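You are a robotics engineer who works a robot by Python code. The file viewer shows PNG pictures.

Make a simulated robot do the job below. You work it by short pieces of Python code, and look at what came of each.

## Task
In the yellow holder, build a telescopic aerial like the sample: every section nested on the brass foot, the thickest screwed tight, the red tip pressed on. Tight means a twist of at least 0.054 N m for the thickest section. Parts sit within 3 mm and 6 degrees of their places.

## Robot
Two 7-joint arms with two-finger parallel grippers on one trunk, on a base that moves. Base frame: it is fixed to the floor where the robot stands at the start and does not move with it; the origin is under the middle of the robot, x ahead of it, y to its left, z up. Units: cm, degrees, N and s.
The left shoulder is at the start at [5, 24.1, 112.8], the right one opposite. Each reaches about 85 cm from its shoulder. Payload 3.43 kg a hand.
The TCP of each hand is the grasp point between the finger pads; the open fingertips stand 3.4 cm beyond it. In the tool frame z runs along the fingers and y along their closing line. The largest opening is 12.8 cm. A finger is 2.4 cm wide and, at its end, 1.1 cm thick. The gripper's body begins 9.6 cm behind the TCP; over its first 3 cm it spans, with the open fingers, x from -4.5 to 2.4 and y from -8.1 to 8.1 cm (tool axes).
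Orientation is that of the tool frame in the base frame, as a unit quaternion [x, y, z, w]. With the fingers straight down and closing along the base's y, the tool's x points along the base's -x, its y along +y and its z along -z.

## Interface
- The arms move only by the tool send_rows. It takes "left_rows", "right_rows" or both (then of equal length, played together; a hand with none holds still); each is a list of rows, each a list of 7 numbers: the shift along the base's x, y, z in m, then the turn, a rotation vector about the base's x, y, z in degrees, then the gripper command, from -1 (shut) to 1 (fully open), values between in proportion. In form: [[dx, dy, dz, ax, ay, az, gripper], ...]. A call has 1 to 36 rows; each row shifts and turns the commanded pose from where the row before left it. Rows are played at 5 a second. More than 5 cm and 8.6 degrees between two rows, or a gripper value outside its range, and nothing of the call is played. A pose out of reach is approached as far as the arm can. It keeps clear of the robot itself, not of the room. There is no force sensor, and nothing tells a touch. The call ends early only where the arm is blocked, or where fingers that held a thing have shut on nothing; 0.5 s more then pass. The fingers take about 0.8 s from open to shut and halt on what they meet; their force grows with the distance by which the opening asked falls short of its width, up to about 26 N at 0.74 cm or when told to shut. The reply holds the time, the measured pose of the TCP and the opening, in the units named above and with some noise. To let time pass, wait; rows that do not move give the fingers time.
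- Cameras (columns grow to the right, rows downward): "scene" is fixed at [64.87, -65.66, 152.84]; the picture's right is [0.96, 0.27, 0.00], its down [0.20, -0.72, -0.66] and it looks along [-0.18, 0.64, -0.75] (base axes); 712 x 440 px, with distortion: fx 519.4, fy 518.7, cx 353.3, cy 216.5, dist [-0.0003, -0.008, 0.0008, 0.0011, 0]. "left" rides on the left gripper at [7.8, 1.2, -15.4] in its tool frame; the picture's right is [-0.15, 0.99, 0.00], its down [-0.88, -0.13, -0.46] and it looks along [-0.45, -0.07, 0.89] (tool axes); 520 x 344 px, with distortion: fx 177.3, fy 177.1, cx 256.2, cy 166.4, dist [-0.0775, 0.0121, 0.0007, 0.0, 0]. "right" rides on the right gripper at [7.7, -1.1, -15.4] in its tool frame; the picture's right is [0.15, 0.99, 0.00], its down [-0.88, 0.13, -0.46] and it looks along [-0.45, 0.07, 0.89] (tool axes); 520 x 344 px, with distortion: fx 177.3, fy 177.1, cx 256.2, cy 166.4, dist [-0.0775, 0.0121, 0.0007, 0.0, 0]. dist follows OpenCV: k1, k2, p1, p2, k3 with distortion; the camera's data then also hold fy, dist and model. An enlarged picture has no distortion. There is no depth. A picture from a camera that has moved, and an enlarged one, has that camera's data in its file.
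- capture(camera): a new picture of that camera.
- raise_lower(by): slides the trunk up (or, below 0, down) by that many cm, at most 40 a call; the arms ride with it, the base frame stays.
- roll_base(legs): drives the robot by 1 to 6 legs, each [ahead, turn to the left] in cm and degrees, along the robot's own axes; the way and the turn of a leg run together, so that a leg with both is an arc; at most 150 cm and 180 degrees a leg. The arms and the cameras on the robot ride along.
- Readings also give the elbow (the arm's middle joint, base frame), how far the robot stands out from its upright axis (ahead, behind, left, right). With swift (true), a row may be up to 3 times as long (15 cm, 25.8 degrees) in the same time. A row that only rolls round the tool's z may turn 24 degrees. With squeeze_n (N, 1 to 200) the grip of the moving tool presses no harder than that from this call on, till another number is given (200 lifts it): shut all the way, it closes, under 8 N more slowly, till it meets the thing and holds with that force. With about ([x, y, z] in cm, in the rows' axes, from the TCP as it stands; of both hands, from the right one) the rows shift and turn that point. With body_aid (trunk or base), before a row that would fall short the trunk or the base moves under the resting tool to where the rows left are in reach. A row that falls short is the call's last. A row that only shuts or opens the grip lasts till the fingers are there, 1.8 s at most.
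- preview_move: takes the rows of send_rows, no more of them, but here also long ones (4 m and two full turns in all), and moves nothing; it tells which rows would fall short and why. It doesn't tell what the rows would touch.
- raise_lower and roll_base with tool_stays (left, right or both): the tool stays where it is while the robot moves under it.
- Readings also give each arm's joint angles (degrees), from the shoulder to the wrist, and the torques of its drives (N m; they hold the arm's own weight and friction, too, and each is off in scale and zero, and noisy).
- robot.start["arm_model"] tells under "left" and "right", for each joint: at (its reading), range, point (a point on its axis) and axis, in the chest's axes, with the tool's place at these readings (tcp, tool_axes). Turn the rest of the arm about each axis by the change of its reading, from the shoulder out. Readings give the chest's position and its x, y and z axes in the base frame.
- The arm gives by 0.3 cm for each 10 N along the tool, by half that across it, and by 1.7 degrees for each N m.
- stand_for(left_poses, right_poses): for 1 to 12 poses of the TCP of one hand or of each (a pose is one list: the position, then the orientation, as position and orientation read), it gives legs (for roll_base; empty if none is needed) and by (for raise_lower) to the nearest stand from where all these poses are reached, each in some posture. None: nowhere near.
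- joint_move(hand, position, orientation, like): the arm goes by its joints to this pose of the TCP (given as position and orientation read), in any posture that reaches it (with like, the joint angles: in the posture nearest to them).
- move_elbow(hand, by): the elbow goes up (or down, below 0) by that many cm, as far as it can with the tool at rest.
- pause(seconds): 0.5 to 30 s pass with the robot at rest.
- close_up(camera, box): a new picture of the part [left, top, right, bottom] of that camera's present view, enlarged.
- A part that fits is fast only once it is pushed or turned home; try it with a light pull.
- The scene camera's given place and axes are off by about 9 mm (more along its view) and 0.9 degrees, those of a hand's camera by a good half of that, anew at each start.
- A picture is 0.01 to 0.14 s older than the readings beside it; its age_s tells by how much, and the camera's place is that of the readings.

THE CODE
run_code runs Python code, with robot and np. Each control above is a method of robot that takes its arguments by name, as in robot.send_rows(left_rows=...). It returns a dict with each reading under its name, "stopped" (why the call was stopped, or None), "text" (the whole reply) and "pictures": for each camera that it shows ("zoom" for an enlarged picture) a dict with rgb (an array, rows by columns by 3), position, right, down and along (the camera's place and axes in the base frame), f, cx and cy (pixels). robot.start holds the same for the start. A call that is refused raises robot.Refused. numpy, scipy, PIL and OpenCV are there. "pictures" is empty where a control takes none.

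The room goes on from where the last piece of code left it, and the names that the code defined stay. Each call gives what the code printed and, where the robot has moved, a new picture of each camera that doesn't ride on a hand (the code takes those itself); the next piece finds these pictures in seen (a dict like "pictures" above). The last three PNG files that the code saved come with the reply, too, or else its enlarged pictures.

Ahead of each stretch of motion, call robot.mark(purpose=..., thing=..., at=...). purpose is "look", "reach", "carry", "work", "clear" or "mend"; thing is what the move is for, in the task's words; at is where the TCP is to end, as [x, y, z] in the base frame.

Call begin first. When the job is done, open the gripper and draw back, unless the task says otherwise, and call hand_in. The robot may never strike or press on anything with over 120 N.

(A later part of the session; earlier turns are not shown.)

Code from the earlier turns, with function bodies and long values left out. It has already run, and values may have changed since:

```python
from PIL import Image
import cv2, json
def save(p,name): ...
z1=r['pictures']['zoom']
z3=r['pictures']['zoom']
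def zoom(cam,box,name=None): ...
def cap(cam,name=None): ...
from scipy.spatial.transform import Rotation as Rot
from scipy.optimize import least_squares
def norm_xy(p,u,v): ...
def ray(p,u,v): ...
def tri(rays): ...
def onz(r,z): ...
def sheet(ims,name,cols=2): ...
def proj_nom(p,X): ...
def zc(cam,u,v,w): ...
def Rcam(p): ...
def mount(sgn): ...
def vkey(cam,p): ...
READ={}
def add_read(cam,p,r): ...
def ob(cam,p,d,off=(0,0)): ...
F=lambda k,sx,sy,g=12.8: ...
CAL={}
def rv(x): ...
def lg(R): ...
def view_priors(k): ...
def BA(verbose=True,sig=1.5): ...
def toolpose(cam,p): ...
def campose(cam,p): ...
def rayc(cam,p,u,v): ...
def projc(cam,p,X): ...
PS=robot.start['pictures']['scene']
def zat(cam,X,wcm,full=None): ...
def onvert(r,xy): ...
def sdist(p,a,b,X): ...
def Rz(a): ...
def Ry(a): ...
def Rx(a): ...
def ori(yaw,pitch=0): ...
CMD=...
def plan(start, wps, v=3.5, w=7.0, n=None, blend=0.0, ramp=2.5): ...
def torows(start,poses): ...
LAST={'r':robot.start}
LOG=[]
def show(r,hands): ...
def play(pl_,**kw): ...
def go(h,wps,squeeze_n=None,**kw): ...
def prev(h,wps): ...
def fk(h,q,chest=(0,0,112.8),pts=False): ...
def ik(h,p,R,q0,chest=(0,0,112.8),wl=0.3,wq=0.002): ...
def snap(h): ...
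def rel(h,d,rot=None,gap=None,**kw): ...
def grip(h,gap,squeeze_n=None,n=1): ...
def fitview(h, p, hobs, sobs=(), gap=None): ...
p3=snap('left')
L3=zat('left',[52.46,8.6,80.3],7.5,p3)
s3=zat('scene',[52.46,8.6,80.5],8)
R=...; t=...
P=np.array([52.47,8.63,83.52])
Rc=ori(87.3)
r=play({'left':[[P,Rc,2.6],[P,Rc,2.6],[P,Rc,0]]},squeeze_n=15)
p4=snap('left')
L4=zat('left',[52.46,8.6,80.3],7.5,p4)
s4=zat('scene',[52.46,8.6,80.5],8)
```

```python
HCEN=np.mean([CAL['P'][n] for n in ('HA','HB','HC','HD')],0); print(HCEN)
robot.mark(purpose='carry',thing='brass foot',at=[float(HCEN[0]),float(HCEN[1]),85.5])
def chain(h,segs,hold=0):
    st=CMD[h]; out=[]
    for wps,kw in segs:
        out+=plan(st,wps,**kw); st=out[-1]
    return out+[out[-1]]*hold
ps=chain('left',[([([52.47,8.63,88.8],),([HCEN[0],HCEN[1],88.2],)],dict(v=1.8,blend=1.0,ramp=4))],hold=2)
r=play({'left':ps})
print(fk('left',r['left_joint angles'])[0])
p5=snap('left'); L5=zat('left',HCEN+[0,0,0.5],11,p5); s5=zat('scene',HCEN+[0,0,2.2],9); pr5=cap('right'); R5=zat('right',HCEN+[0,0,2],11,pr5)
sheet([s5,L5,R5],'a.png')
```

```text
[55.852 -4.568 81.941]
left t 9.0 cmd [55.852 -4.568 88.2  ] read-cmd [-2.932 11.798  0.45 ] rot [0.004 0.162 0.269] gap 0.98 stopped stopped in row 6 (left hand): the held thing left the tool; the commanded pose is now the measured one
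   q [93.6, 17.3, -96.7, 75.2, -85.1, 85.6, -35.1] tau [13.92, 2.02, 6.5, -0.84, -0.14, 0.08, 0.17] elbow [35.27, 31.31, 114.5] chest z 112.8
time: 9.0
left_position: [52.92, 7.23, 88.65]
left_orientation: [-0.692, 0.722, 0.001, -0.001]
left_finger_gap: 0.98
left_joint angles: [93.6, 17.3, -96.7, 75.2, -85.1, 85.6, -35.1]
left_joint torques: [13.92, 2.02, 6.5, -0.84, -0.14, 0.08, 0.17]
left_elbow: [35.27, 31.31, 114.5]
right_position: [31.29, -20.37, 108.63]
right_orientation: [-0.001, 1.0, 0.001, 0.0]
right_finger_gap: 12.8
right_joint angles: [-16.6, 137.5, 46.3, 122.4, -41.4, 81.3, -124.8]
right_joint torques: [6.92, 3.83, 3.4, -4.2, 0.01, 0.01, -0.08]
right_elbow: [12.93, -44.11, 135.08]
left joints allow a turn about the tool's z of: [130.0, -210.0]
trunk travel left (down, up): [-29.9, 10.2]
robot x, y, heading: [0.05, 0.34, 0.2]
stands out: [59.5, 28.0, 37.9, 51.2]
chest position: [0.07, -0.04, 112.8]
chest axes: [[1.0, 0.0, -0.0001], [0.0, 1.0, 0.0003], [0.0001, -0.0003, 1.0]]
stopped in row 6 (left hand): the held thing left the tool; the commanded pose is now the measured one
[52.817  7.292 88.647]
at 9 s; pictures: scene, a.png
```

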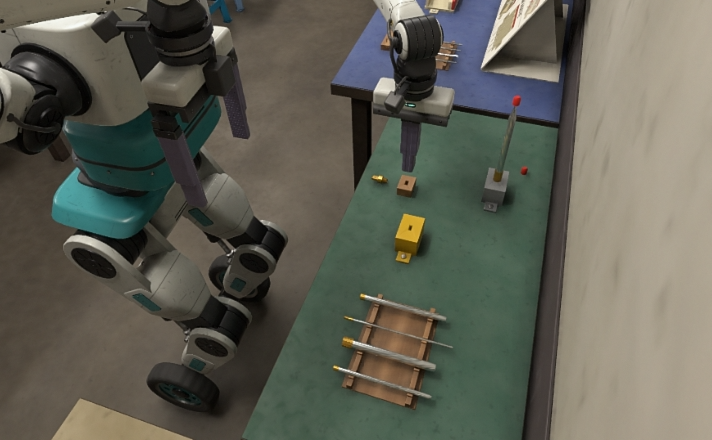

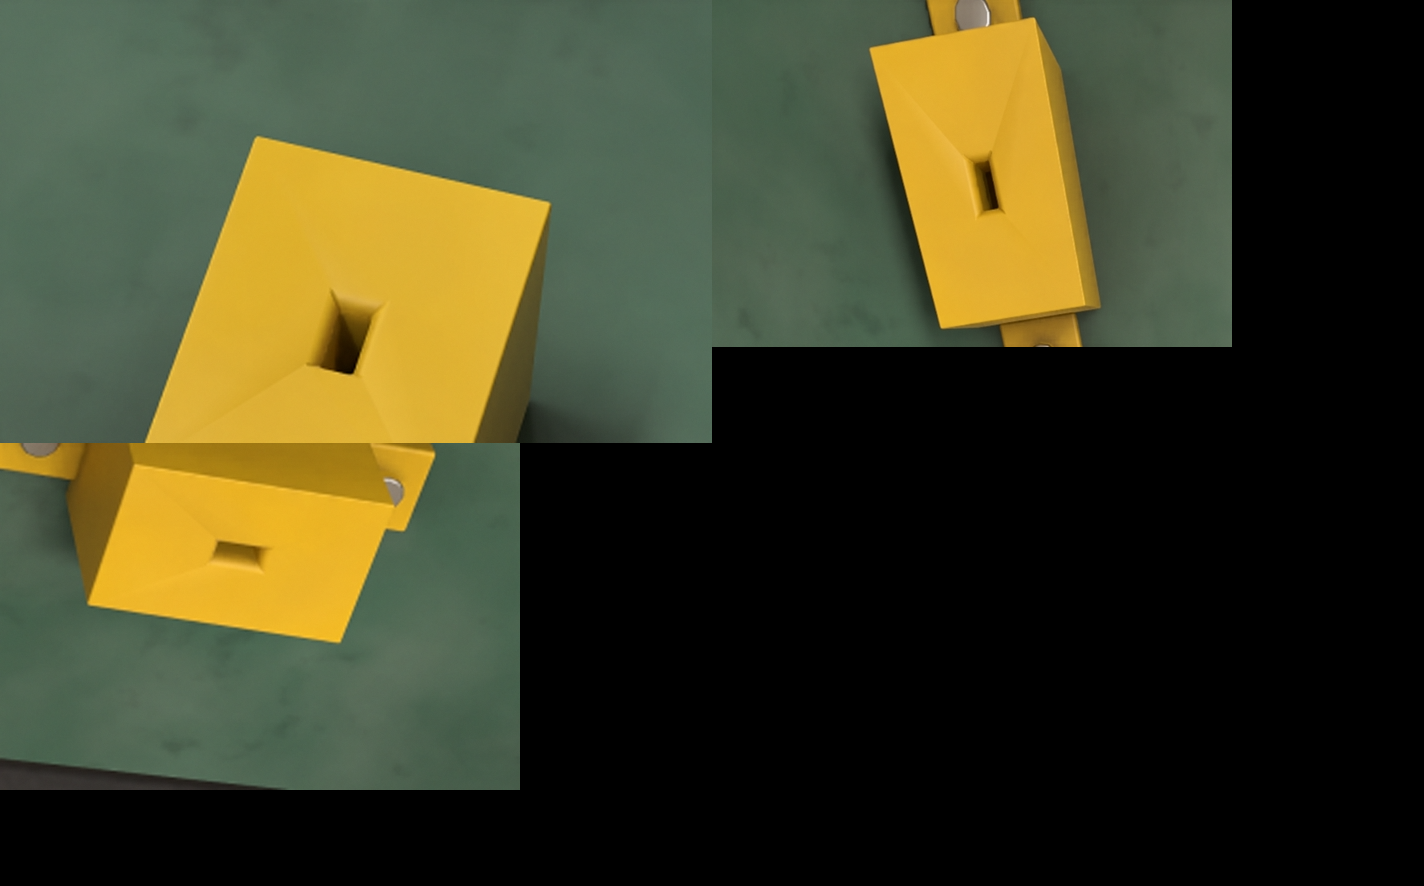

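```python
q=LAST['r']['left_joint angles']; a,B=fk('left',q); CMD['left']=[(a+np.array(LAST['r']['left_position']))/2,B,0]
X=onz(rayc('scene',PS,380,179),78.6); print(X)
s5b=zat('scene',X,7); L5b=zat('left',X,7,p5); s5c=zat('scene',[52.5,8,81],10); L5c=zat('left',[52.5,8.0,80],9,p5)
sheet([s5b,L5b,s5c,L5c],'a.png'); save(p5,'b.png'); s5d=zat('scene',[52.9,7.3,86.5],7,); save(s5d,'c.png')
```

```text
[46.723  9.679 78.6  ]
at 9 s; pictures: a.png, b.png, c.png
```

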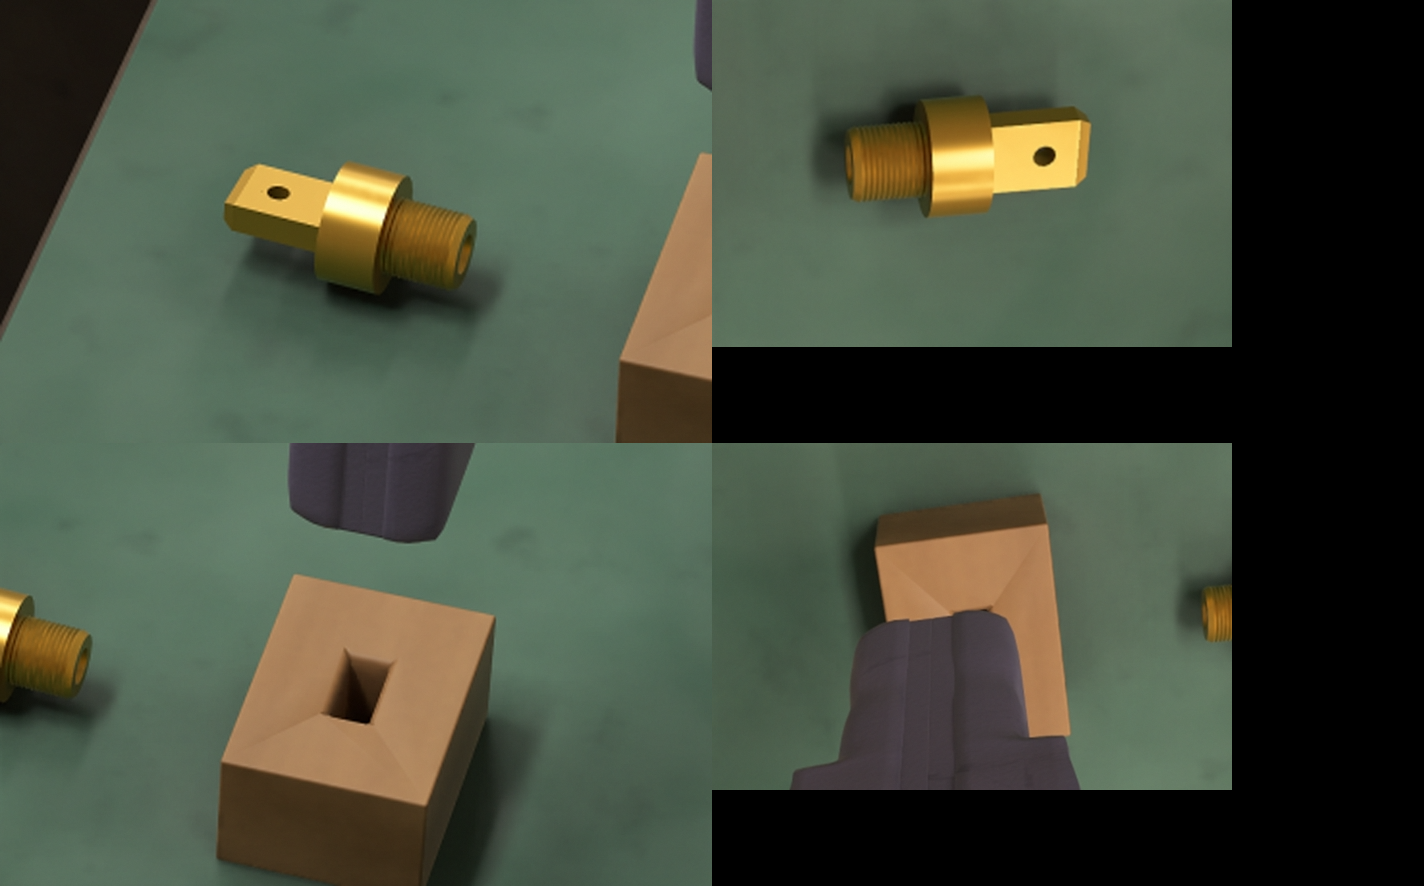

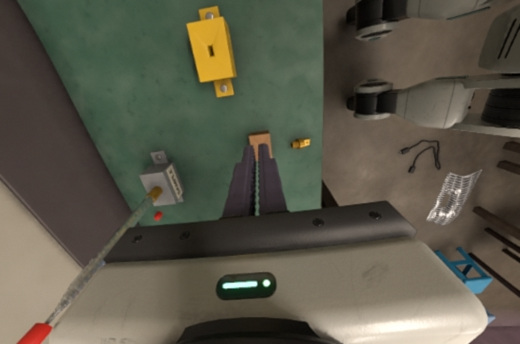

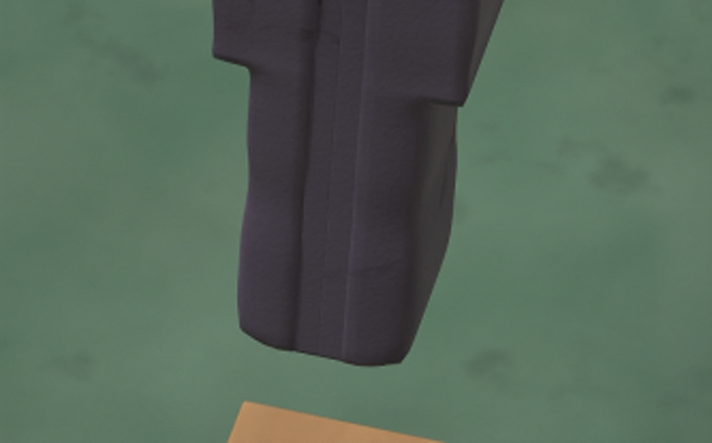

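```python
a1=zoom('left',[205,140,310,222]); 
s5e=zat('scene',X,4.5); L5e=zat('left',X,4.5,p5); R5e=zat('right',X,6,pr5); R5f=zat('right',[52.85,7.26,90],22,pr5)
sheet([a1,R5f,R5e],'a.png'); 
def up(p,k=2): return cv2.resize(p['rgb'],None,fx=k,fy=k,interpolation=cv2.INTER_CUBIC)
Image.fromarray(up(s5e)).save('b.png'); Image.fromarray(up(L5e)).save('c.png')
```

```text
at 9 s; pictures: a.png, b.png, c.png
```

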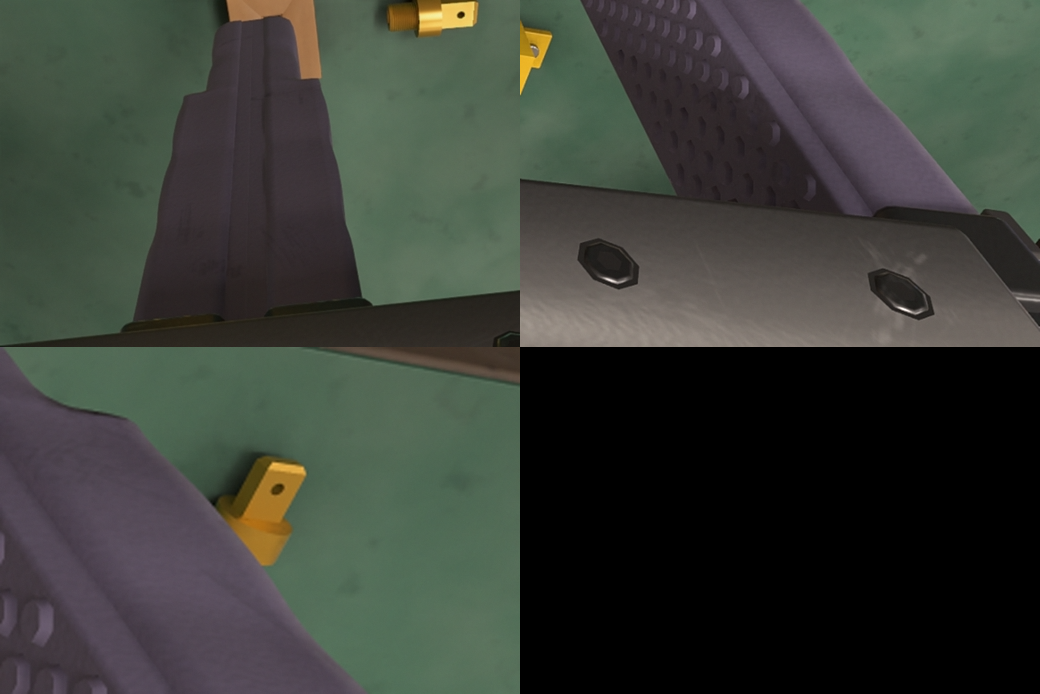

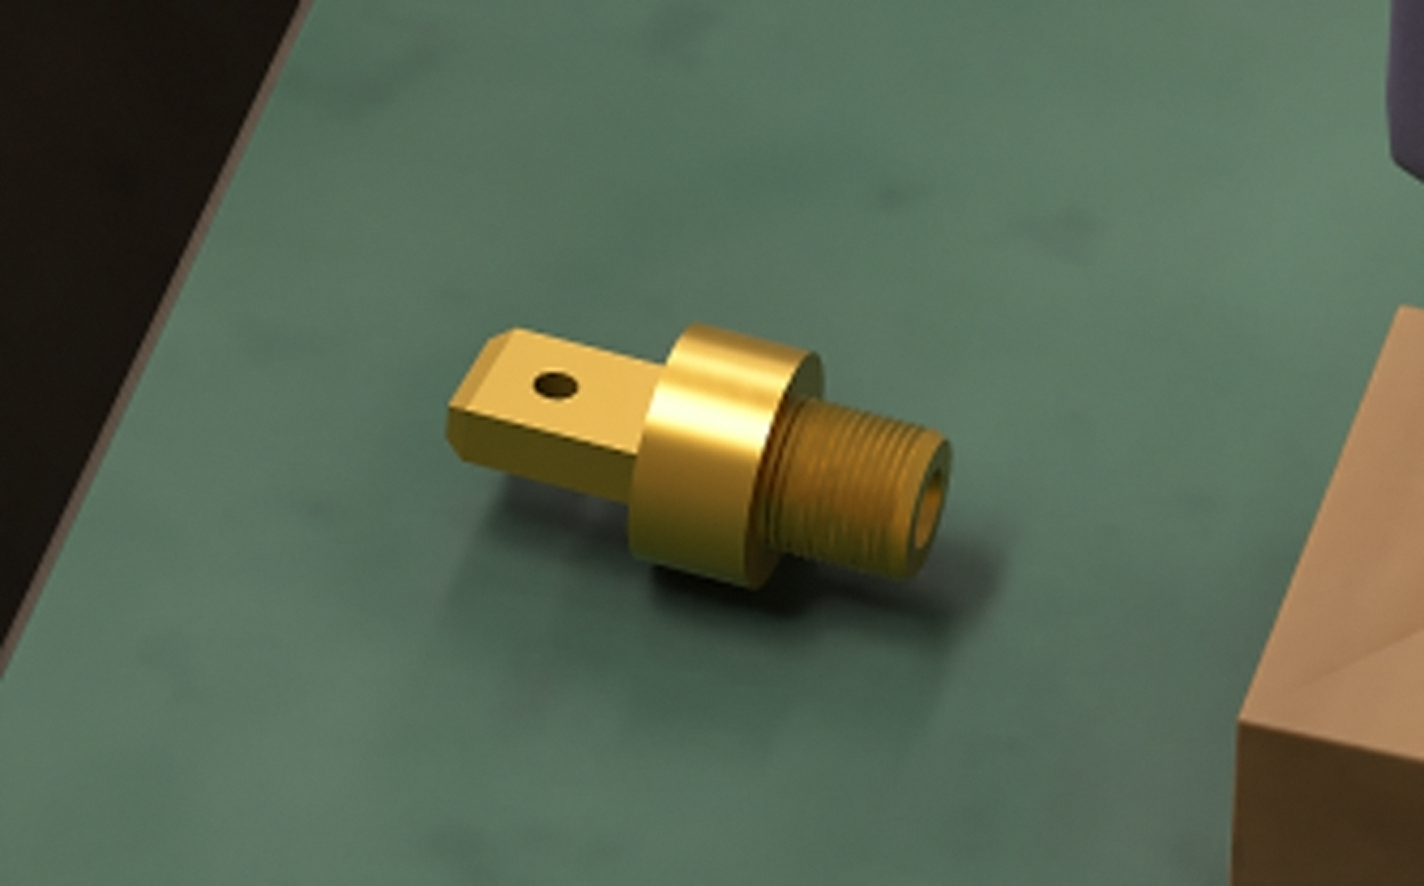

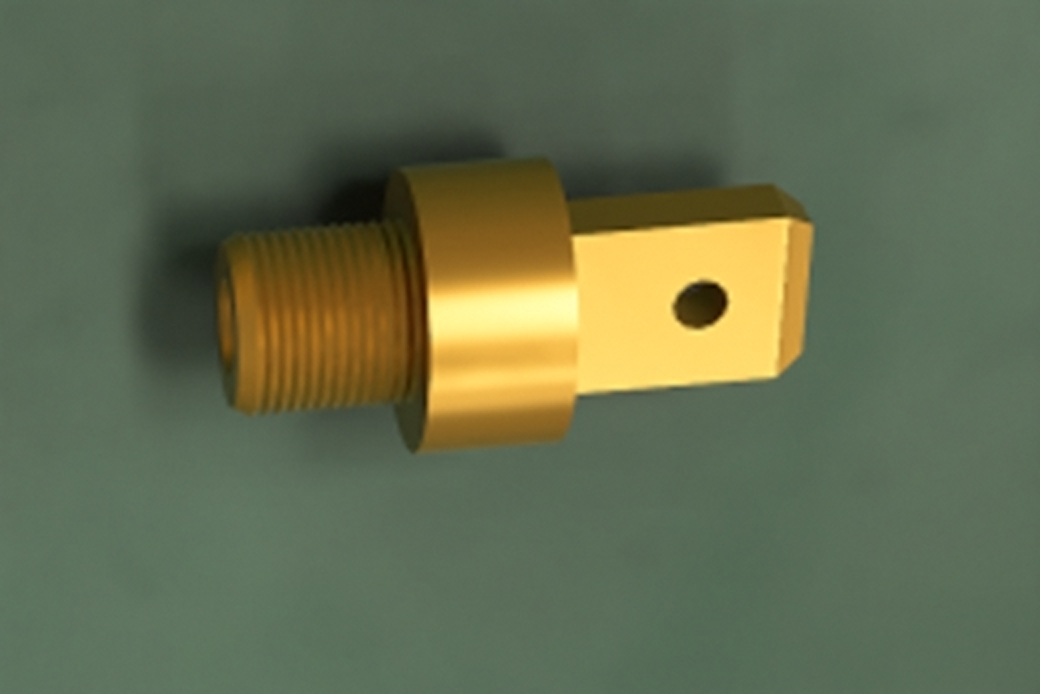

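```python
from scipy.ndimage import map_coordinates, gaussian_filter
def edge_pts(p,uv,nrm,rng_=10,sm=1.0,tol=0.25,chan=None):
    img=p['rgb'].astype(float) if chan is None else chan(p['rgb'].astype(float))[...,None]
    img=gaussian_filter(img,(sm,sm,0)); s=np.arange(-rng_,rng_+0.01,0.25); out=[];ok=[]
    H,W=img.shape[:2]
    for a,n in zip(uv,nrm):
        P=a+s[:,None]*n
        if P[:,0].min()<1 or P[:,1].min()<1 or P[:,0].max()>W-2 or P[:,1].max()>H-2: out.append(a);ok.append(False);continue
        pr=np.stack([map_coordinates(img[...,c],[P[:,1],P[:,0]],order=1) for c in range(img.shape[2])],1)
        g=np.linalg.norm(gaussian_filter(np.gradient(pr,0.25,axis=0),(2,0)),axis=1); i=int(np.argmax(g))
        lo=i;hi=i
        while lo>0 and g[lo-1]>0.6*g[i]: lo-=1
        while hi<len(g)-1 and g[hi+1]>0.6*g[i]: hi+=1
        w=g[lo:hi+1]-0.6*g[i]+1e-9; out.append(a+(s[lo:hi+1]@w/w.sum())*n); ok.append(g[i]>2.5 and 0<lo and hi<len(g)-1)
    return np.array(out),np.array(ok)
def seg_obs(cam,p,A,B,n=14,rng_=10,t0=0.1,t1=0.9):
    A=CAL['P'][A] if isinstance(A,str) else np.array(A);B=CAL['P'][B] if isinstance(B,str) else np.array(B)
    uv=projc(cam,p,[A+t*(B-A) for t in np.linspace(t0,t1,n)]); d=uv[-1]-uv[0]; d/=np.linalg.norm(d); nr=np.array([-d[1],d[0]])
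    e,ok=edge_pts(p,uv,[nr]*n,rng_); return [(A,B,norm_xy(p,*x),p['f'],x) for x in e[ok]]
def fitview_edges(h,items,pts=(),quiet=False,rngs=(12,4)):
    p=items[0][0]; k=vkey(h,p); CAL['V'].pop(k,None); R0,t0=toolpose(h,p); Rm,tm=CAL['C'][h]
    H=[(CAL['P'][X] if isinstance(X,str) else np.array(X),norm_xy(q,*uv),q['f']) for q,X,uv in pts]
    for rg in rngs:
        O=[o for q,es in items for A,B in es for o in seg_obs(h,q,A,B,rng_=rg)]
        A=np.array([o[0] for o in O]);B=np.array([o[1] for o in O]);xy=np.array([np.r_[o[2],1] for o in O]);f=np.array([o[3] for o in O])
        def res(x):
            R=rv(x[:3])@R0; t=t0+x[3:]; c=t+R@tm; Rc=R@Rm
            n=np.cross((A-c)@Rc,(B-c)@Rc); e=(n*xy).sum(1)/np.linalg.norm(n[:,:2],axis=1)*f
            o=[((Rc.T@(X-c))[:2]/(Rc.T@(X-c))[2]-m)*ff for X,m,ff in H]
            return np.r_[e/2.5,np.ravel(o),np.degrees(x[:3])/0.12,x[3:]/0.07]
        s=least_squares(res,np.zeros(6),loss='soft_l1',f_scale=0.8); R=rv(s.x[:3])@R0; t=t0+s.x[3:]; CAL['V'][k]=(R,t)
    if not quiet: print('fit',t,'act-cmd',t-CMD[h][0],Rot.from_matrix(R@CMD[h][1].T).as_rotvec(degrees=True),'n',len(O),'med px',np.median(np.abs(s.fun[:len(O)]))*2.5,'prior',s.fun[-6:].round(1))
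    return R,t
HE=[('HA','HB'),('HB','HC'),('HC','HD'),('HD','HA')]; BE=[('BB','BC'),('BC','BD'),('BD','BA')]; SE=[('SA','SB'),('SB','SC'),('SC','SD'),('SD','SA')]
print(vkey('left',p5),vkey('left',L5e))
R,t=fitview_edges('left',[(zat('left',HCEN,12,p5),HE),(zat('left',[52.5,8,80],9,p5),BE[1:]),(zat('left',[69.6,11.8,81.9],14,p5),SE)])
def fit_foot(obs,R0,t0,free=False):
    def pts(d):
        w,th,l,hl=d
        return dict(a=[-l,-w,th],b=[-l,w,th],c=[-l,-w,-th],d=[-l,w,-th],hole=[-hl,0,th],bore=[1.82,0,0])
    d0=np.array(CAL.get('foot',[0.45,0.22,1.25,0.8]))
    def res(x):
        R=rv(x[:3])@R0;t=t0+x[3:6];M=pts(d0+x[6:]);o=[]
        for cam,p,n,uv in obs: o.append(projc(cam,p,t+R@M[n])-uv)
        return np.r_[np.concatenate(o),x[6:]/(0.2 if free else 0.002)]
    s=least_squares(res,np.zeros(10)); print(s.fun.round(1),d0+s.x[6:])
    if free: CAL['foot']=d0+s.x[6:]
    return rv(s.x[:3])@R0,t0+s.x[3:6]
h2=lambda u,v:((u-0.5)/2,(v-0.5)/2)
fo=[('scene',s5e,n,h2(*uv)) for n,uv in dict(a=(464,407),b=(519,329),c=(463,460),hole=(556,385),bore=(929,508)).items()]+[('left',L5e,n,h2(*uv)) for n,uv in dict(a=(789,217),b=(777,376),c=(775,185),hole=(701,304),bore=(227,323)).items()]
RF,tF=fit_foot(fo,np.eye(3),np.array([46.4,9.6,78.8]),True); print(tF,Rot.from_matrix(RF).as_euler('ZYX',degrees=True))
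print(projc('right',R5e,tF+RF@[-CAL['foot'][3],0,CAL['foot'][1]]))
print('table edge',onz(rayc('scene',s5b,157,0),78.03),onz(rayc('scene',z1,0,219),78.03),onz(rayc('scene',z3,529,141),78.03),onz(rayc('scene',z3,497,440),78.03))
print('slot',[onz(rayc('scene',s5,*a),81.94)-HCEN for a in [(332,289),(386,302),(360,376),(306,364)]])
print('block slot',[onz(rayc('scene',s5c,a[0],a[1]-443),79.957) for a in [(345,648),(396,660),(371,725),(320,713),(294,574),(496,617)]])
```

```text
('left', np.float64(51.35), np.float64(-0.46), np.float64(103.95)) ('left', np.float64(51.34), np.float64(-0.47), np.float64(103.96))
fit [52.81   7.283 88.687] act-cmd [-0.059  0.022  0.038] [-0.003 -0.098  0.057] n 134 med px 0.45432180781595605 prior [ 0.9  0.1 -0.2  0.1  0.8  1.9]
[ 1.3  1.  -0.6 -0.3 -0.2 -0.5  0.5  0.2  0.1  0.   1.3  0.4 -0.4 -0.  -0.5 -0.5  0.4  0.   0.1 -0.1  0.2 -0.1 -0.1 -0.1] [0.498 0.202 1.235 0.783]
[46.48   9.423 78.815] [-5.76   0.593 -9.018]
[278.797 142.852]
table edge [42.919 13.782 78.03 ] [ 40.835 -31.298  78.03 ] [81.511 36.124 78.03 ] [80.343  7.399 78.03 ]
slot [array([-0.34 ,  0.709, -0.001]), array([ 0.379,  0.665, -0.001]), array([ 0.306, -0.646, -0.001]), array([-0.403, -0.622, -0.001])]
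block slot [array([52.1  ,  9.344, 79.957]), array([52.853,  9.282, 79.957]), array([52.779,  7.91 , 79.957]), array([52.032,  7.969, 79.957]), array([51.072, 10.658, 79.957]), array([54.058, 10.495, 79.957])]
at 9 s; pictures: 108_zoom.png, 109_zoom.png, 110_zoom.png
```

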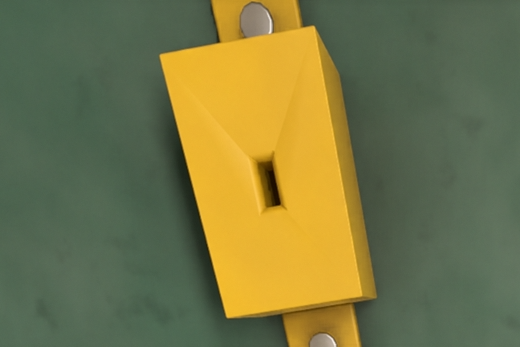

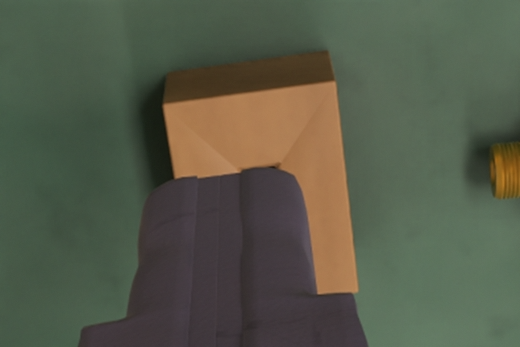

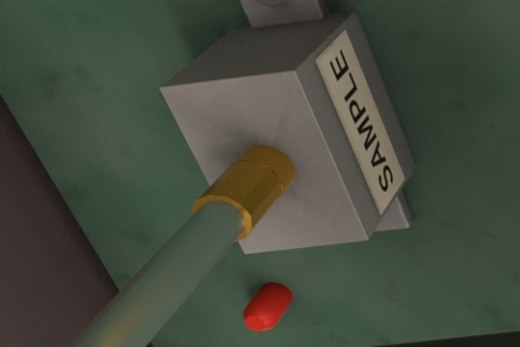

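```python
Rg=ori(-5.8); Pg=tF+RF[:,0]*0.8; Pg[2]=78.12+3.41
RFt=Rz(-2.7)@Ry(-90); Rf=RFt@RF.T@Rg; Pf=HCEN+[0,0,0.5]+RFt@RF.T@(Pg-tF); print(Pg,Pf,Rf)
prev('left',[(Pg+[0,0,5],Rg),(Pg,),(Pg+[0,0,6],),(Pf+[0,0,4],Rf),(Pf,)])
q=np.array(LAST['r']['left_joint angles'])
for p_,R_,g_ in plan(CMD['left'],[(Pg+[0,0,5],Rg),(Pg,),(Pg+[0,0,6],),(Pf+[0,0,4],Rf),(Pf,)],v=6,w=18):
    q,e=ik('left',p_,R_,q); print(q.round(0),round(e,2),fk('left',q,pts=True)[2][3])
sh=zat('scene',[52.8,5,103],22); save(sh,'a.png')
sh2=zoom('scene',[125,0,260,140]); save(sh2,'b.png')
```

```text
[47.276  9.343 81.53 ] [53.145 -4.868 83.213] [[ 0.01  -0.11   0.994]
 [ 0.002  0.994  0.11 ]
 [-1.     0.001  0.01 ]]
left hand would fall short: row 5 (row 5: the arm would meet the robot's body; short by 4.0 cm and 1.0 degrees; another posture of the arm reaches the last pose; with body_aid the robot looks for a place from which the rows are in reach)
[  96.   17. -100.   76.  -82.   83.  -38.] 0.0 [ 35.071  31.409 115.542]
[  96.   18. -101.   78.  -82.   82.  -48.] 0.0 [ 34.926  31.904 115.758]
[  96.   20. -102.   81.  -83.   82.  -63.] 0.0 [ 34.693  32.767 115.707]
[  96.   21. -102.   85.  -83.   81.  -78.] 0.0 [ 34.449  33.602 115.583]
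[  96.   23. -102.   88.  -84.   81.  -93.] 0.0 [ 34.194  34.409 115.409]
[  96.   24. -102.   91.  -85.   81. -108.] 0.0 [ 33.926  35.188 115.191]
[  93.   25. -102.   93.  -88.   79. -119.] 0.0 [ 33.81   35.671 114.027]
[  91.   25. -102.   92.  -89.   79. -119.] 0.0 [ 33.858  35.612 113.131]
[  97.   26. -102.   97.  -90.   79. -114.] 0.0 [ 33.656  35.753 115.705]
[  97.   23. -105.  107. -110.   76.  -95.] 0.0 [ 34.131  34.388 116.1  ]
[  98.   16. -111.  112. -129.   78.  -76.] 0.0 [ 35.137  30.809 116.26 ]
[  98.    4. -121.  110. -145.   86.  -58.] 0.0 [ 35.856  24.73  116.326]
[  95.   -8. -130.  102. -155.   96.  -46.] 0.0 [ 35.474  18.217 113.982]
[  86.  -18. -137.   87. -164.  105.  -41.] 0.0 [ 33.864  13.185 109.303]
[  81.  -21. -142.   80. -164.  104.  -38.] 0.0 [ 32.894  11.735 107.015]
[  80.  -22. -144.   78. -164.  104.  -38.] 0.0 [ 32.568  11.419 106.194]
at 9 s; pictures: scene, a.png, b.png
```

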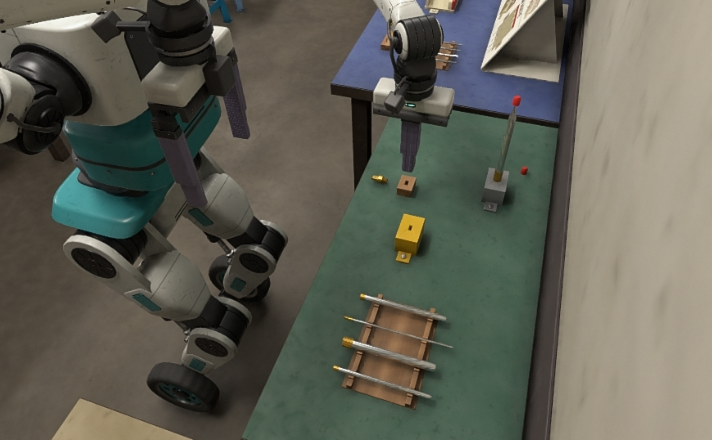

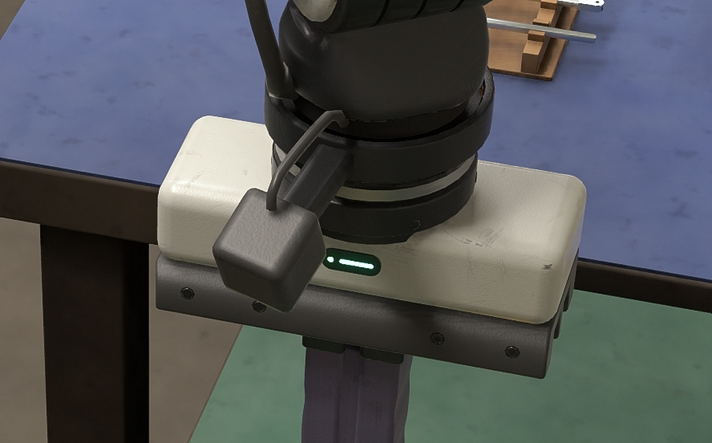

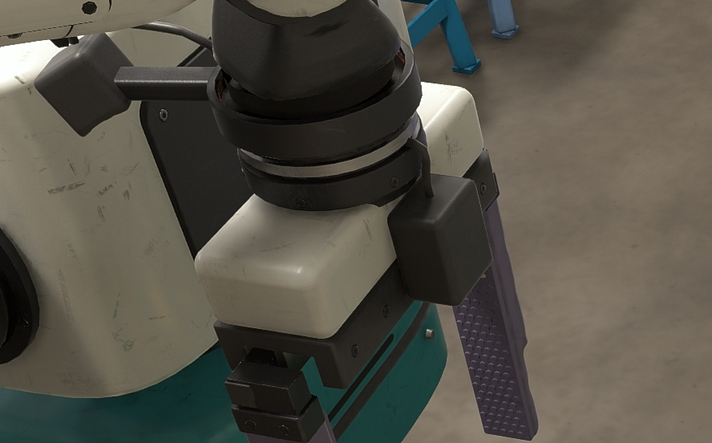

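```python
q0=np.array(LAST['r']['right_joint angles'])
for tgt in (Pg+[0,0,12],np.array([44,0,98.])):
    q1,e=ik('right',tgt,Rg,np.array([85,25,-90,70,86,-83,32.])); print('target',tgt,q1.round(0),e)
    for u in np.linspace(0,1,7):
        a,B,P_=fk('right',q0+u*(q1-q0),pts=True); print('   ',a,B[:,2],P_[3])
q=q1
for p_,R_,g_ in plan([tgt,Rg,3],[(Pg,),(Pg+[0,0,6],),(Pf+[0,0,4],Rf),(Pf,)],v=6,w=18):
    q,e=ik('right',p_,R_,q); print(q.round(0),round(e,2),fk('right',q,pts=True)[2][3])
print(robot.stand_for(right_poses=[list(map(float,np.r_[Pg,Rot.from_matrix(Rg).as_quat()])),list(map(float,np.r_[Pf,Rot.from_matrix(Rf).as_quat()]))])['text'])
```

```text
target [47.276  9.343 93.53 ] [ 98.  -7. -93.  63.  99. -90.  76.] 0.0004762052145109869
    [ 31.288 -20.178 108.635] [ 0.001  0.001 -1.   ] [ 13.133 -43.989 135.241]
    [ 40.766 -19.947 122.44 ] [ 0.364  0.807 -0.465] [  6.275 -52.255 125.882]
    [ 51.834 -36.365 131.94 ] [0.728 0.598 0.335] [  7.016 -55.106 113.15 ]
    [ 65.773 -43.438 119.901] [0.944 0.166 0.287] [ 15.367 -51.897 103.56 ]
    [ 73.908 -22.068 104.04 ] [ 0.893  0.373 -0.251] [ 26.734 -43.346 101.729]
    [63.369  3.436 95.901] [ 0.389  0.532 -0.752] [ 34.775 -31.307 107.642]
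    [47.276  9.343 93.53 ] [ 0.  0. -1.] [ 35.22  -18.215 116.914]
target [44.  0. 98.] [107.  12. -95.  88. 106. -89.  81.] 0.00019540923906193435
    [ 31.288 -20.178 108.635] [ 0.001  0.001 -1.   ] [ 13.133 -43.989 135.241]
    [ 38.274 -17.584 121.095] [ 0.307  0.792 -0.528] [  5.836 -51.493 127.443]
    [ 47.578 -29.442 133.532] [0.65  0.71  0.271] [  5.575 -54.963 116.366]
    [ 59.531 -37.429 128.1  ] [0.878 0.314 0.361] [ 12.654 -53.789 107.749]
    [ 67.275 -22.163 114.756] [ 0.887  0.447 -0.119] [ 23.349 -48.228 105.974]
    [ 58.461  -1.775 103.821] [ 0.436  0.576 -0.692] [ 32.067 -39.31  111.653]
    [44. -0. 98.] [-0.  0. -1.] [ 34.486 -28.535 121.515]
[107.  11. -97.  87. 107. -87.  81.] 0.0 [ 34.576 -27.942 121.49 ]
[103.   8. -98.  84. 104. -86.  81.] 0.0 [ 35.242 -26.287 119.553]
[ 96.   2. -98.  78.  97. -84.  80.] 0.0 [ 35.913 -23.369 115.768]
[ 88.  -4. -97.  69.  91. -83.  78.] 0.0 [ 35.788 -20.162 111.583]
[ 86.  -7. -95.  63.  88. -84.  76.] 0.0 [ 35.383 -18.112 110.386]
[ 91.  -4. -95.  71.  88. -84.  81.] 0.0 [ 35.773 -19.904 113.324]
[ 92.   3. -99.  90.  70. -80.  94.] 0.0 [ 36.052 -23.872 113.619]
[  88.    9. -101.  104.   46.  -84.  103.] 0.0 [ 35.902 -26.909 111.333]
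[ 74.  15. -99. 112.  16. -91. 101.] 0.0 [ 34.255 -30.257 104.356]
[ 50.  22. -87. 114. -21. -86.  87.] 0.0 [ 27.747 -33.851  94.022]
[ 32.  26. -76. 108. -52. -69.  89.] 0.0 [ 20.657 -35.868  88.685]
[ 22.  23. -68. 102. -62. -60.  91.] 0.0 [ 16.767 -34.556  86.016]
[ 18.  21. -63. 100. -66. -56.  91.] 0.0 [ 14.806 -33.532  84.871]
legs: [[0.0, 45.0], [10.61, 0.0], [0.0, -45.0]]
by: 0.0
at 9 s; pictures: scene
```

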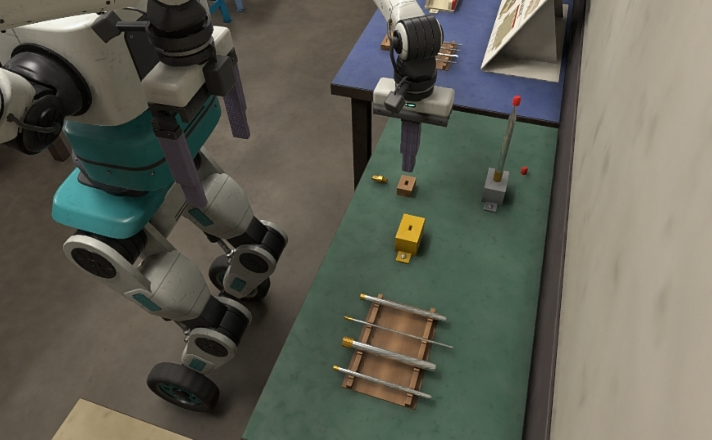

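```python
def pq(p,R): return list(map(float,np.r_[p,Rot.from_matrix(R).as_quat()]))
def sf(h,*poses): return robot.stand_for(**{h+'_poses':[pq(*x) for x in poses]})['text'].replace('\n',' ')
for h in ('left','right'):
    print(h,'grasp',sf(h,(Pg,Rg)),'| final',sf(h,(Pf,Rf)),'| rack',sf(h,([58,-33,82],ori(-2.7))),sf(h,([58,-20,82],ori(-2.7))))
    for yaw in (-30,0,30):
        print('   ins',yaw,[sf(h,(np.array([55.85,-4.57,z])-2.5*ori(yaw,90)[:,2],ori(yaw,90))) for z in (91,110)])
print(sf('left',([73,19.4,81],ori(0,45))))
# left, finer path
ps=plan(CMD['left'],[(Pg+[0,0,5],Rg),(Pg,),(Pg+[0,0,6],),(Pf+[0,0,4],Rf),(Pf,)],v=4,w=8)
print(len(ps),robot.preview_move(left_rows=torows(CMD['left'],ps)))
```

```text
left grasp legs: [] by: 0.0 | final legs: [] by: -10.0 | rack legs: [[0.0, -33.7], [27.04, 0.0], [0.0, 18.7]] by: 0.0 legs: [[0.0, -45.0], [21.21, 0.0], [0.0, 45.0]] by: 0.0
   ins -30 ['legs: [] by: 0.0', 'legs: [] by: 0.0']
   ins 0 ['legs: [] by: 0.0', 'legs: [] by: 0.0']
   ins 30 ['legs: [[0.0, -45.0], [10.61, 0.0], [0.0, 45.0]] by: 0.0', 'legs: [[0.0, -15.0]] by: 0.0']
right grasp legs: [[7.5, 0.0]] by: 0.0 | final legs: [] by: -10.0 | rack legs: [[7.5, 0.0]] by: 0.0 legs: [[7.5, 0.0]] by: 0.0
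   ins -30 ['legs: [] by: 0.0', 'legs: [] by: -10.0']
   ins 0 ['legs: [] by: 0.0', 'legs: [] by: -10.0']
   ins 30 ['legs: [] by: 0.0', 'legs: [] by: 0.0']
legs: [[7.5, 0.0]] by: 0.0
30 {'stopped': None, 'text': "left hand would fall short: row 28, 29, 30 (row 28: the arm would meet the robot's body; short by 0.6 cm and 2.0 degrees; another posture of the arm reaches the last pose; with body_aid the robot looks for a place from which the rows are in reach)", 'left hand would fall short': "row 28, 29, 30 (row 28: the arm would meet the robot's body; short by 0.6 cm and 2.0 degrees; another posture of the arm reaches the last pose; with body_aid the robot looks for a place from which the rows are in reach)", 'pictures': {}}
at 9 s; pictures: scene
```

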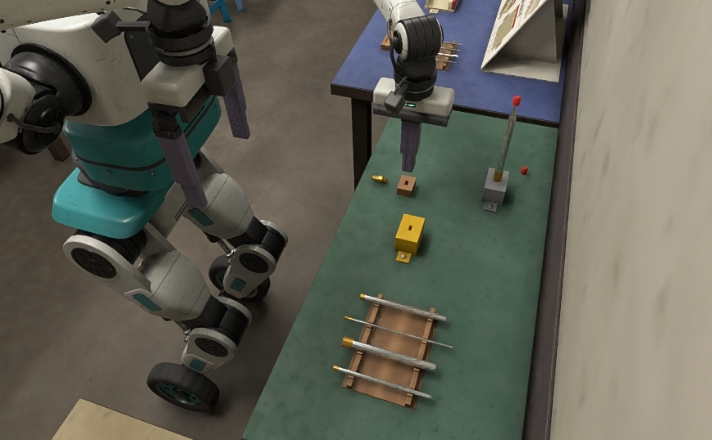

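```python
for dz in (6,10,15,20):
    D=np.array([0,0,dz])
    ps=plan(CMD['left'],[(Pg+D,Rg),(Pg+[0,0,5]+D,),(Pf+[0,0,4]+D,Rf),(Pf+D,)],v=4,w=8)
    print(dz,len(ps),robot.preview_move(left_rows=torows(CMD['left'],ps))['text'])
    q,e=ik('left',Pf+D,Rf,np.array([90,-10,-135,90,-160,100,-40.])); print(q.round(0),e,fk('left',q,pts=True)[2][3])
    q,e=ik('left',Pf+D,Rf,np.array([30,10,-60,100,-60,-60,90.])); print(q.round(0),e,fk('left',q,pts=True)[2][3])
for tgt in (Pg+[0,0,12],Pg):
    ps=plan(CMD['right'],[(tgt,Rg)],v=4,w=8); print(robot.preview_move(right_rows=torows(CMD['right'],ps))['text'])
ps=plan(CMD['right'],[(Pf,Rf)],v=4,w=8); print(robot.preview_move(right_rows=torows(CMD['right'],ps))['text'])
```

```text
6 28 every row is in reach
[  88.  -18. -136.   88. -164.  107.  -42.] 0.000817505972783427 [ 33.992  13.238 110.35 ]
[ 25.  -4. -67.  88. -66. -76.  79.] 0.00028501421322608473 [18.789 20.309 85.227]
10 28 every row is in reach
[  95.  -17. -133.   93. -160.  107.  -43.] 0.0007993163852041221 [ 34.187  13.556 113.997]
[ 27.  -4. -66.  93. -63. -79.  72.] 0.00029590939006797175 [19.826 20.025 85.812]
15 28 every row is in reach
[ 104.  -16. -130.   99. -154.  106.  -44.] 0.000761104578130862 [ 33.763  13.963 118.67 ]
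[ 31.  -6. -65.  99. -58. -82.  65.] 0.0003348227755409078 [21.575 19.319 86.971]
20 28 every row is in reach
[ 113.  -15. -126.  103. -149.  104.  -45.] 0.0006924976803878404 [ 32.727  14.65  123.118]
[ 36.  -7. -64. 103. -54. -86.  59.] 0.00039648596719993095 [23.773 18.352 88.733]
right hand would fall short: row 5, 6, 7, 8, 9, 10, 11, 12 (row 5: joint 2 at its end (1 is at the shoulder); short by 2.0 cm and 0.0 degrees; no clear posture reaches the last pose from here; it does with the base 10.0 cm ahead and 0.0 to the left; it does with the tool turned by [9.0, -12.0, 0.0] degrees about the base axes; with body_aid the robot looks for a place from which the rows are in reach)
right hand would fall short: row 6, 7, 8, 9, 10, 11, 12, 13, 14 (row 6: joint 1, 2 at its end (1 is at the shoulder); short by 2.7 cm and 0.0 degrees; no clear posture reaches the last pose from here; it does with the base 10.0 cm ahead and 0.0 to the left; it does with the tool turned by [-2.0, -15.0, 0.0] degrees about the base axes; with body_aid the robot looks for a place from which the rows are in reach)
right hand would fall short: row 8, 9, 10, 11, 12, 13, 14 (row 8: joint 1, 2, 4 at its end (1 is at the shoulder); short by 0.9 cm and 2.0 degrees; another posture of the arm reaches the last pose; with body_aid the robot looks for a place from which the rows are in reach)
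at 9 s; pictures: scene
```

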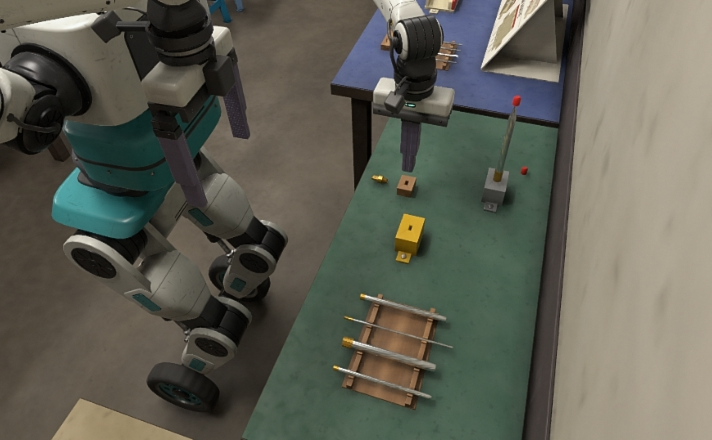

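```python
prev('right',[(CMD['right'][0]+[0,0,10],)]); prev('left',[(CMD['left'][0]+[0,0,10],)])
robot.mark(purpose='mend',thing='brass foot',at=[float(x) for x in CMD['left'][0]])
r=robot.raise_lower(by=-10,tool_stays='both'); LAST['r']=r; print(r['text'])
def fkr(h,r=None):
    r=r or LAST['r']; return fk(h,r[h+'_joint angles'],(r['chest position'][0]-0.07,r['chest position'][1]+0.02,r['chest position'][2]))
print(fkr('left')[0],fkr('right')[0])
```

```text
every row is in reach
every row is in reach
time: 11.4
left_position: [52.81, 7.32, 88.79]
left_orientation: [-0.691, 0.723, 0.0, -0.001]
left_finger_gap: 0.01
left_joint angles: [102.6, 16.4, -92.1, 72.2, -78.8, 95.1, -36.5]
left_joint torques: [12.76, 1.31, 6.12, -1.21, -0.14, -0.01, 0.16]
left_elbow: [34.7, 31.21, 109.61]
right_position: [31.26, -20.12, 108.72]
right_orientation: [-0.001, 1.0, 0.001, 0.001]
right_finger_gap: 12.8
right_joint angles: [-12.1, 141.3, 51.5, 106.6, -33.2, 96.5, -129.7]
right_joint torques: [6.23, 3.27, 2.71, -4.3, -0.09, -0.06, -0.03]
right_elbow: [11.66, -42.36, 127.31]
trunk travel left (down, up): [-19.9, 20.2]
robot x, y, heading: [0.05, 0.34, 0.2]
stands out: [59.5, 28.0, 37.2, 49.5]
chest position: [0.01, -0.03, 102.81]
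chest axes: [[1.0, 0.0, 0.0001], [0.0, 1.0, 0.0], [-0.0001, 0.0, 1.0]]
[52.769  7.244 88.786] [ 31.219 -20.166 108.696]
at 11 s; pictures: scene
```

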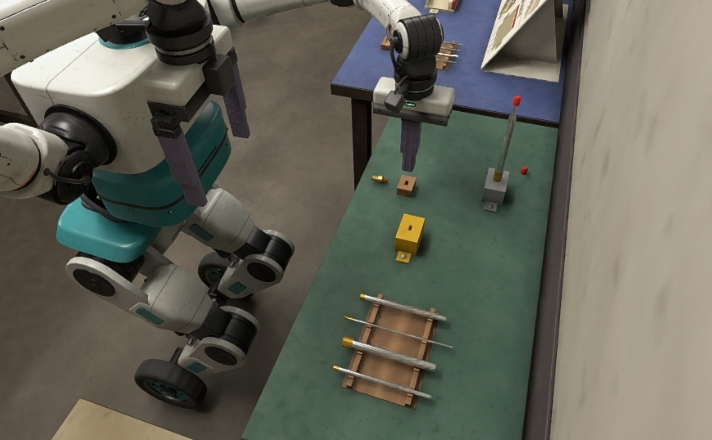

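```python
def resync(h,gap=None):
    r=LAST['r']; a,B=fkr(h); CMD[h]=[(a+np.array(r[h+'_position']))/2,Rot.from_matrix([B,Rot.from_quat(r[h+'_orientation']).as_matrix()]).mean().as_matrix(),CMD[h][2] if gap is None else gap]
resync('left',3.2); resync('right')
_show=show
def show(r,hands):
    _show(r,hands)
    for h in hands:
        a,B=fkr(h,r); print('   fk-cmd',a-CMD[h][0],Rot.from_matrix(B@CMD[h][1].T).as_rotvec(degrees=True))
def snap(h):
    p=cap(h); k=vkey(h,p)
    if k not in READ:
        add_read(h,p,LAST['r']); READ[k].append(fkr(h))
    return p
robot.mark(purpose='mend',thing='brass foot',at=[float(x) for x in Pg])
r=play({'left':chain('left',[([(Pg+[0,0,4.5],Rg),(Pg+[0,0,0.9],)],dict(v=2,blend=1.2,ramp=3))],hold=2)})
p6=snap('left'); L6=zat('left',Pg-[0,0,2.6],8,p6); s6=zat('scene',Pg-[0,0,2.6],8)
BE4=[('BA','BB'),('BB','BC'),('BC','BD'),('BD','BA')]
Lh=zat('left',HCEN,12,p6); Lb=zat('left',[52.5,8.6,80],8,p6)
R,t=fitview_edges('left',[(Lh,HE),(Lb,BE4)])
print('collar centre in tool',R.T@(tF+RF[:,0]*0.4-t))
sheet([s6,L6,Lh,Lb],'a.png')
```

```text
left t 15.7 cmd [47.276  9.343 82.43 ] read-cmd [-0.086  0.007 -0.06 ] rot [ 0.097 -0.349 -0.045] gap 3.19 stopped None
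   q [94.1, 26.5, -89.8, 93.4, -86.6, 91.9, -118.8] tau [12.14, 0.82, 7.29, -1.08, 0.01, 0.07, 0.15] elbow [33.76, 35.89, 104.88] chest z 102.82
   fk-cmd [-0.078  0.091 -0.079] [ 0.235 -0.319  0.049]
fit [47.275  9.403 82.334] act-cmd [-0.001  0.06  -0.096] [ 0.198 -0.283 -0.016] n 57 med px 0.24892082005473543 prior [ 0.1  0.2 -0.   0.3 -0.2 -0.6]
collar centre in tool [ 0.409 -0.074  3.521]
at 16 s; pictures: scene, a.png
```

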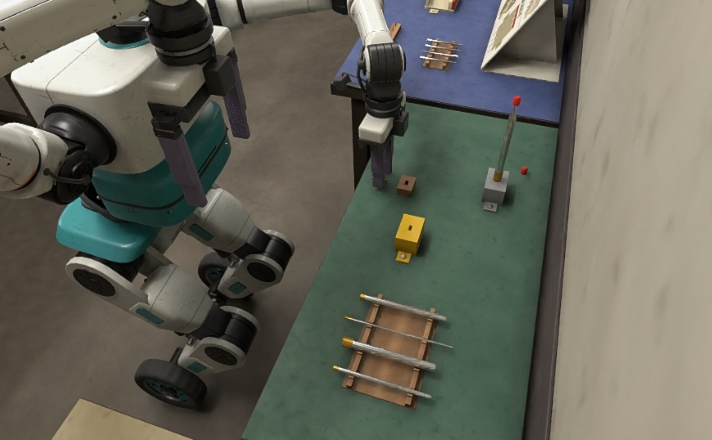

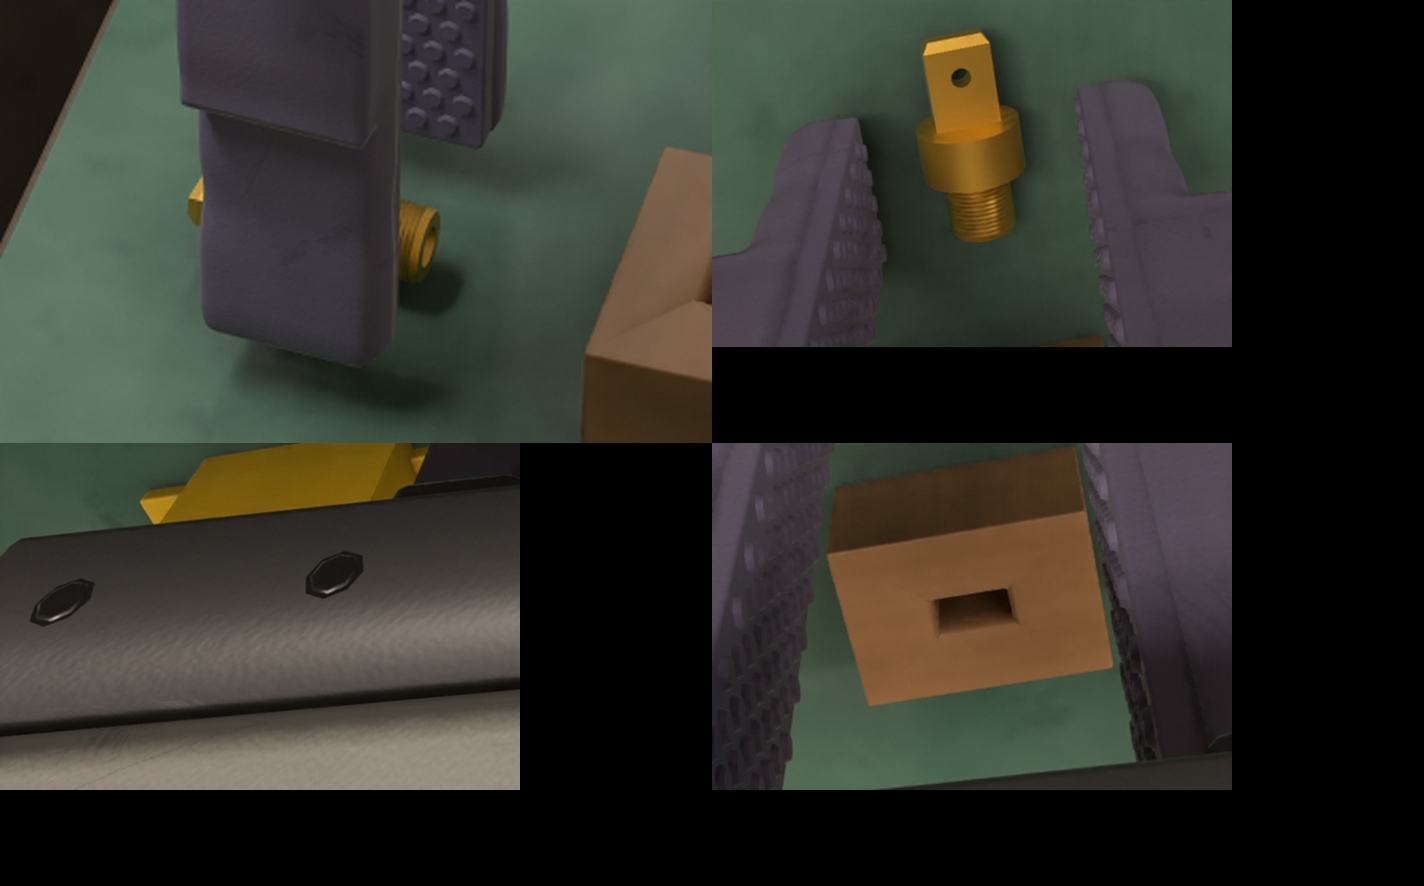

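```python
print(projc('left',L6,tF+RF@[-CAL['foot'][3],0,CAL['foot'][1]]))
P=Pg+[-0.05,-0.03,0.03]
ps=chain('left',[([(P,Rg,2.4)],dict(n=4))],hold=1)+[[P,Rg,0]]
r=play({'left':ps},squeeze_n=7.5)
p7=snap('left'); L7=zat('left',Pg-[0,0,2.6],8,p7); s7=zat('scene',Pg-[0,0,2.6],8); Lb=zat('left',[52.5,8.6,80],8,p7)
sheet([s7,L7],'a.png')
```

```text
[247.915  78.71 ]
left t 17.9 cmd [47.226  9.313 81.56 ] read-cmd [-0.116  0.027 -0.09 ] rot [ 0.103 -0.235 -0.045] gap 1.55 stopped None
   q [93.3, 26.3, -90.3, 93.4, -87.3, 91.1, -118.7] tau [12.38, 1.27, 7.13, -0.83, -0.02, 0.12, 0.14] elbow [33.71, 35.98, 104.65] chest z 102.82
   fk-cmd [-0.051 -0.028 -0.08 ] [ 0.231 -0.254 -0.01 ]
at 18 s; pictures: scene, a.png
```

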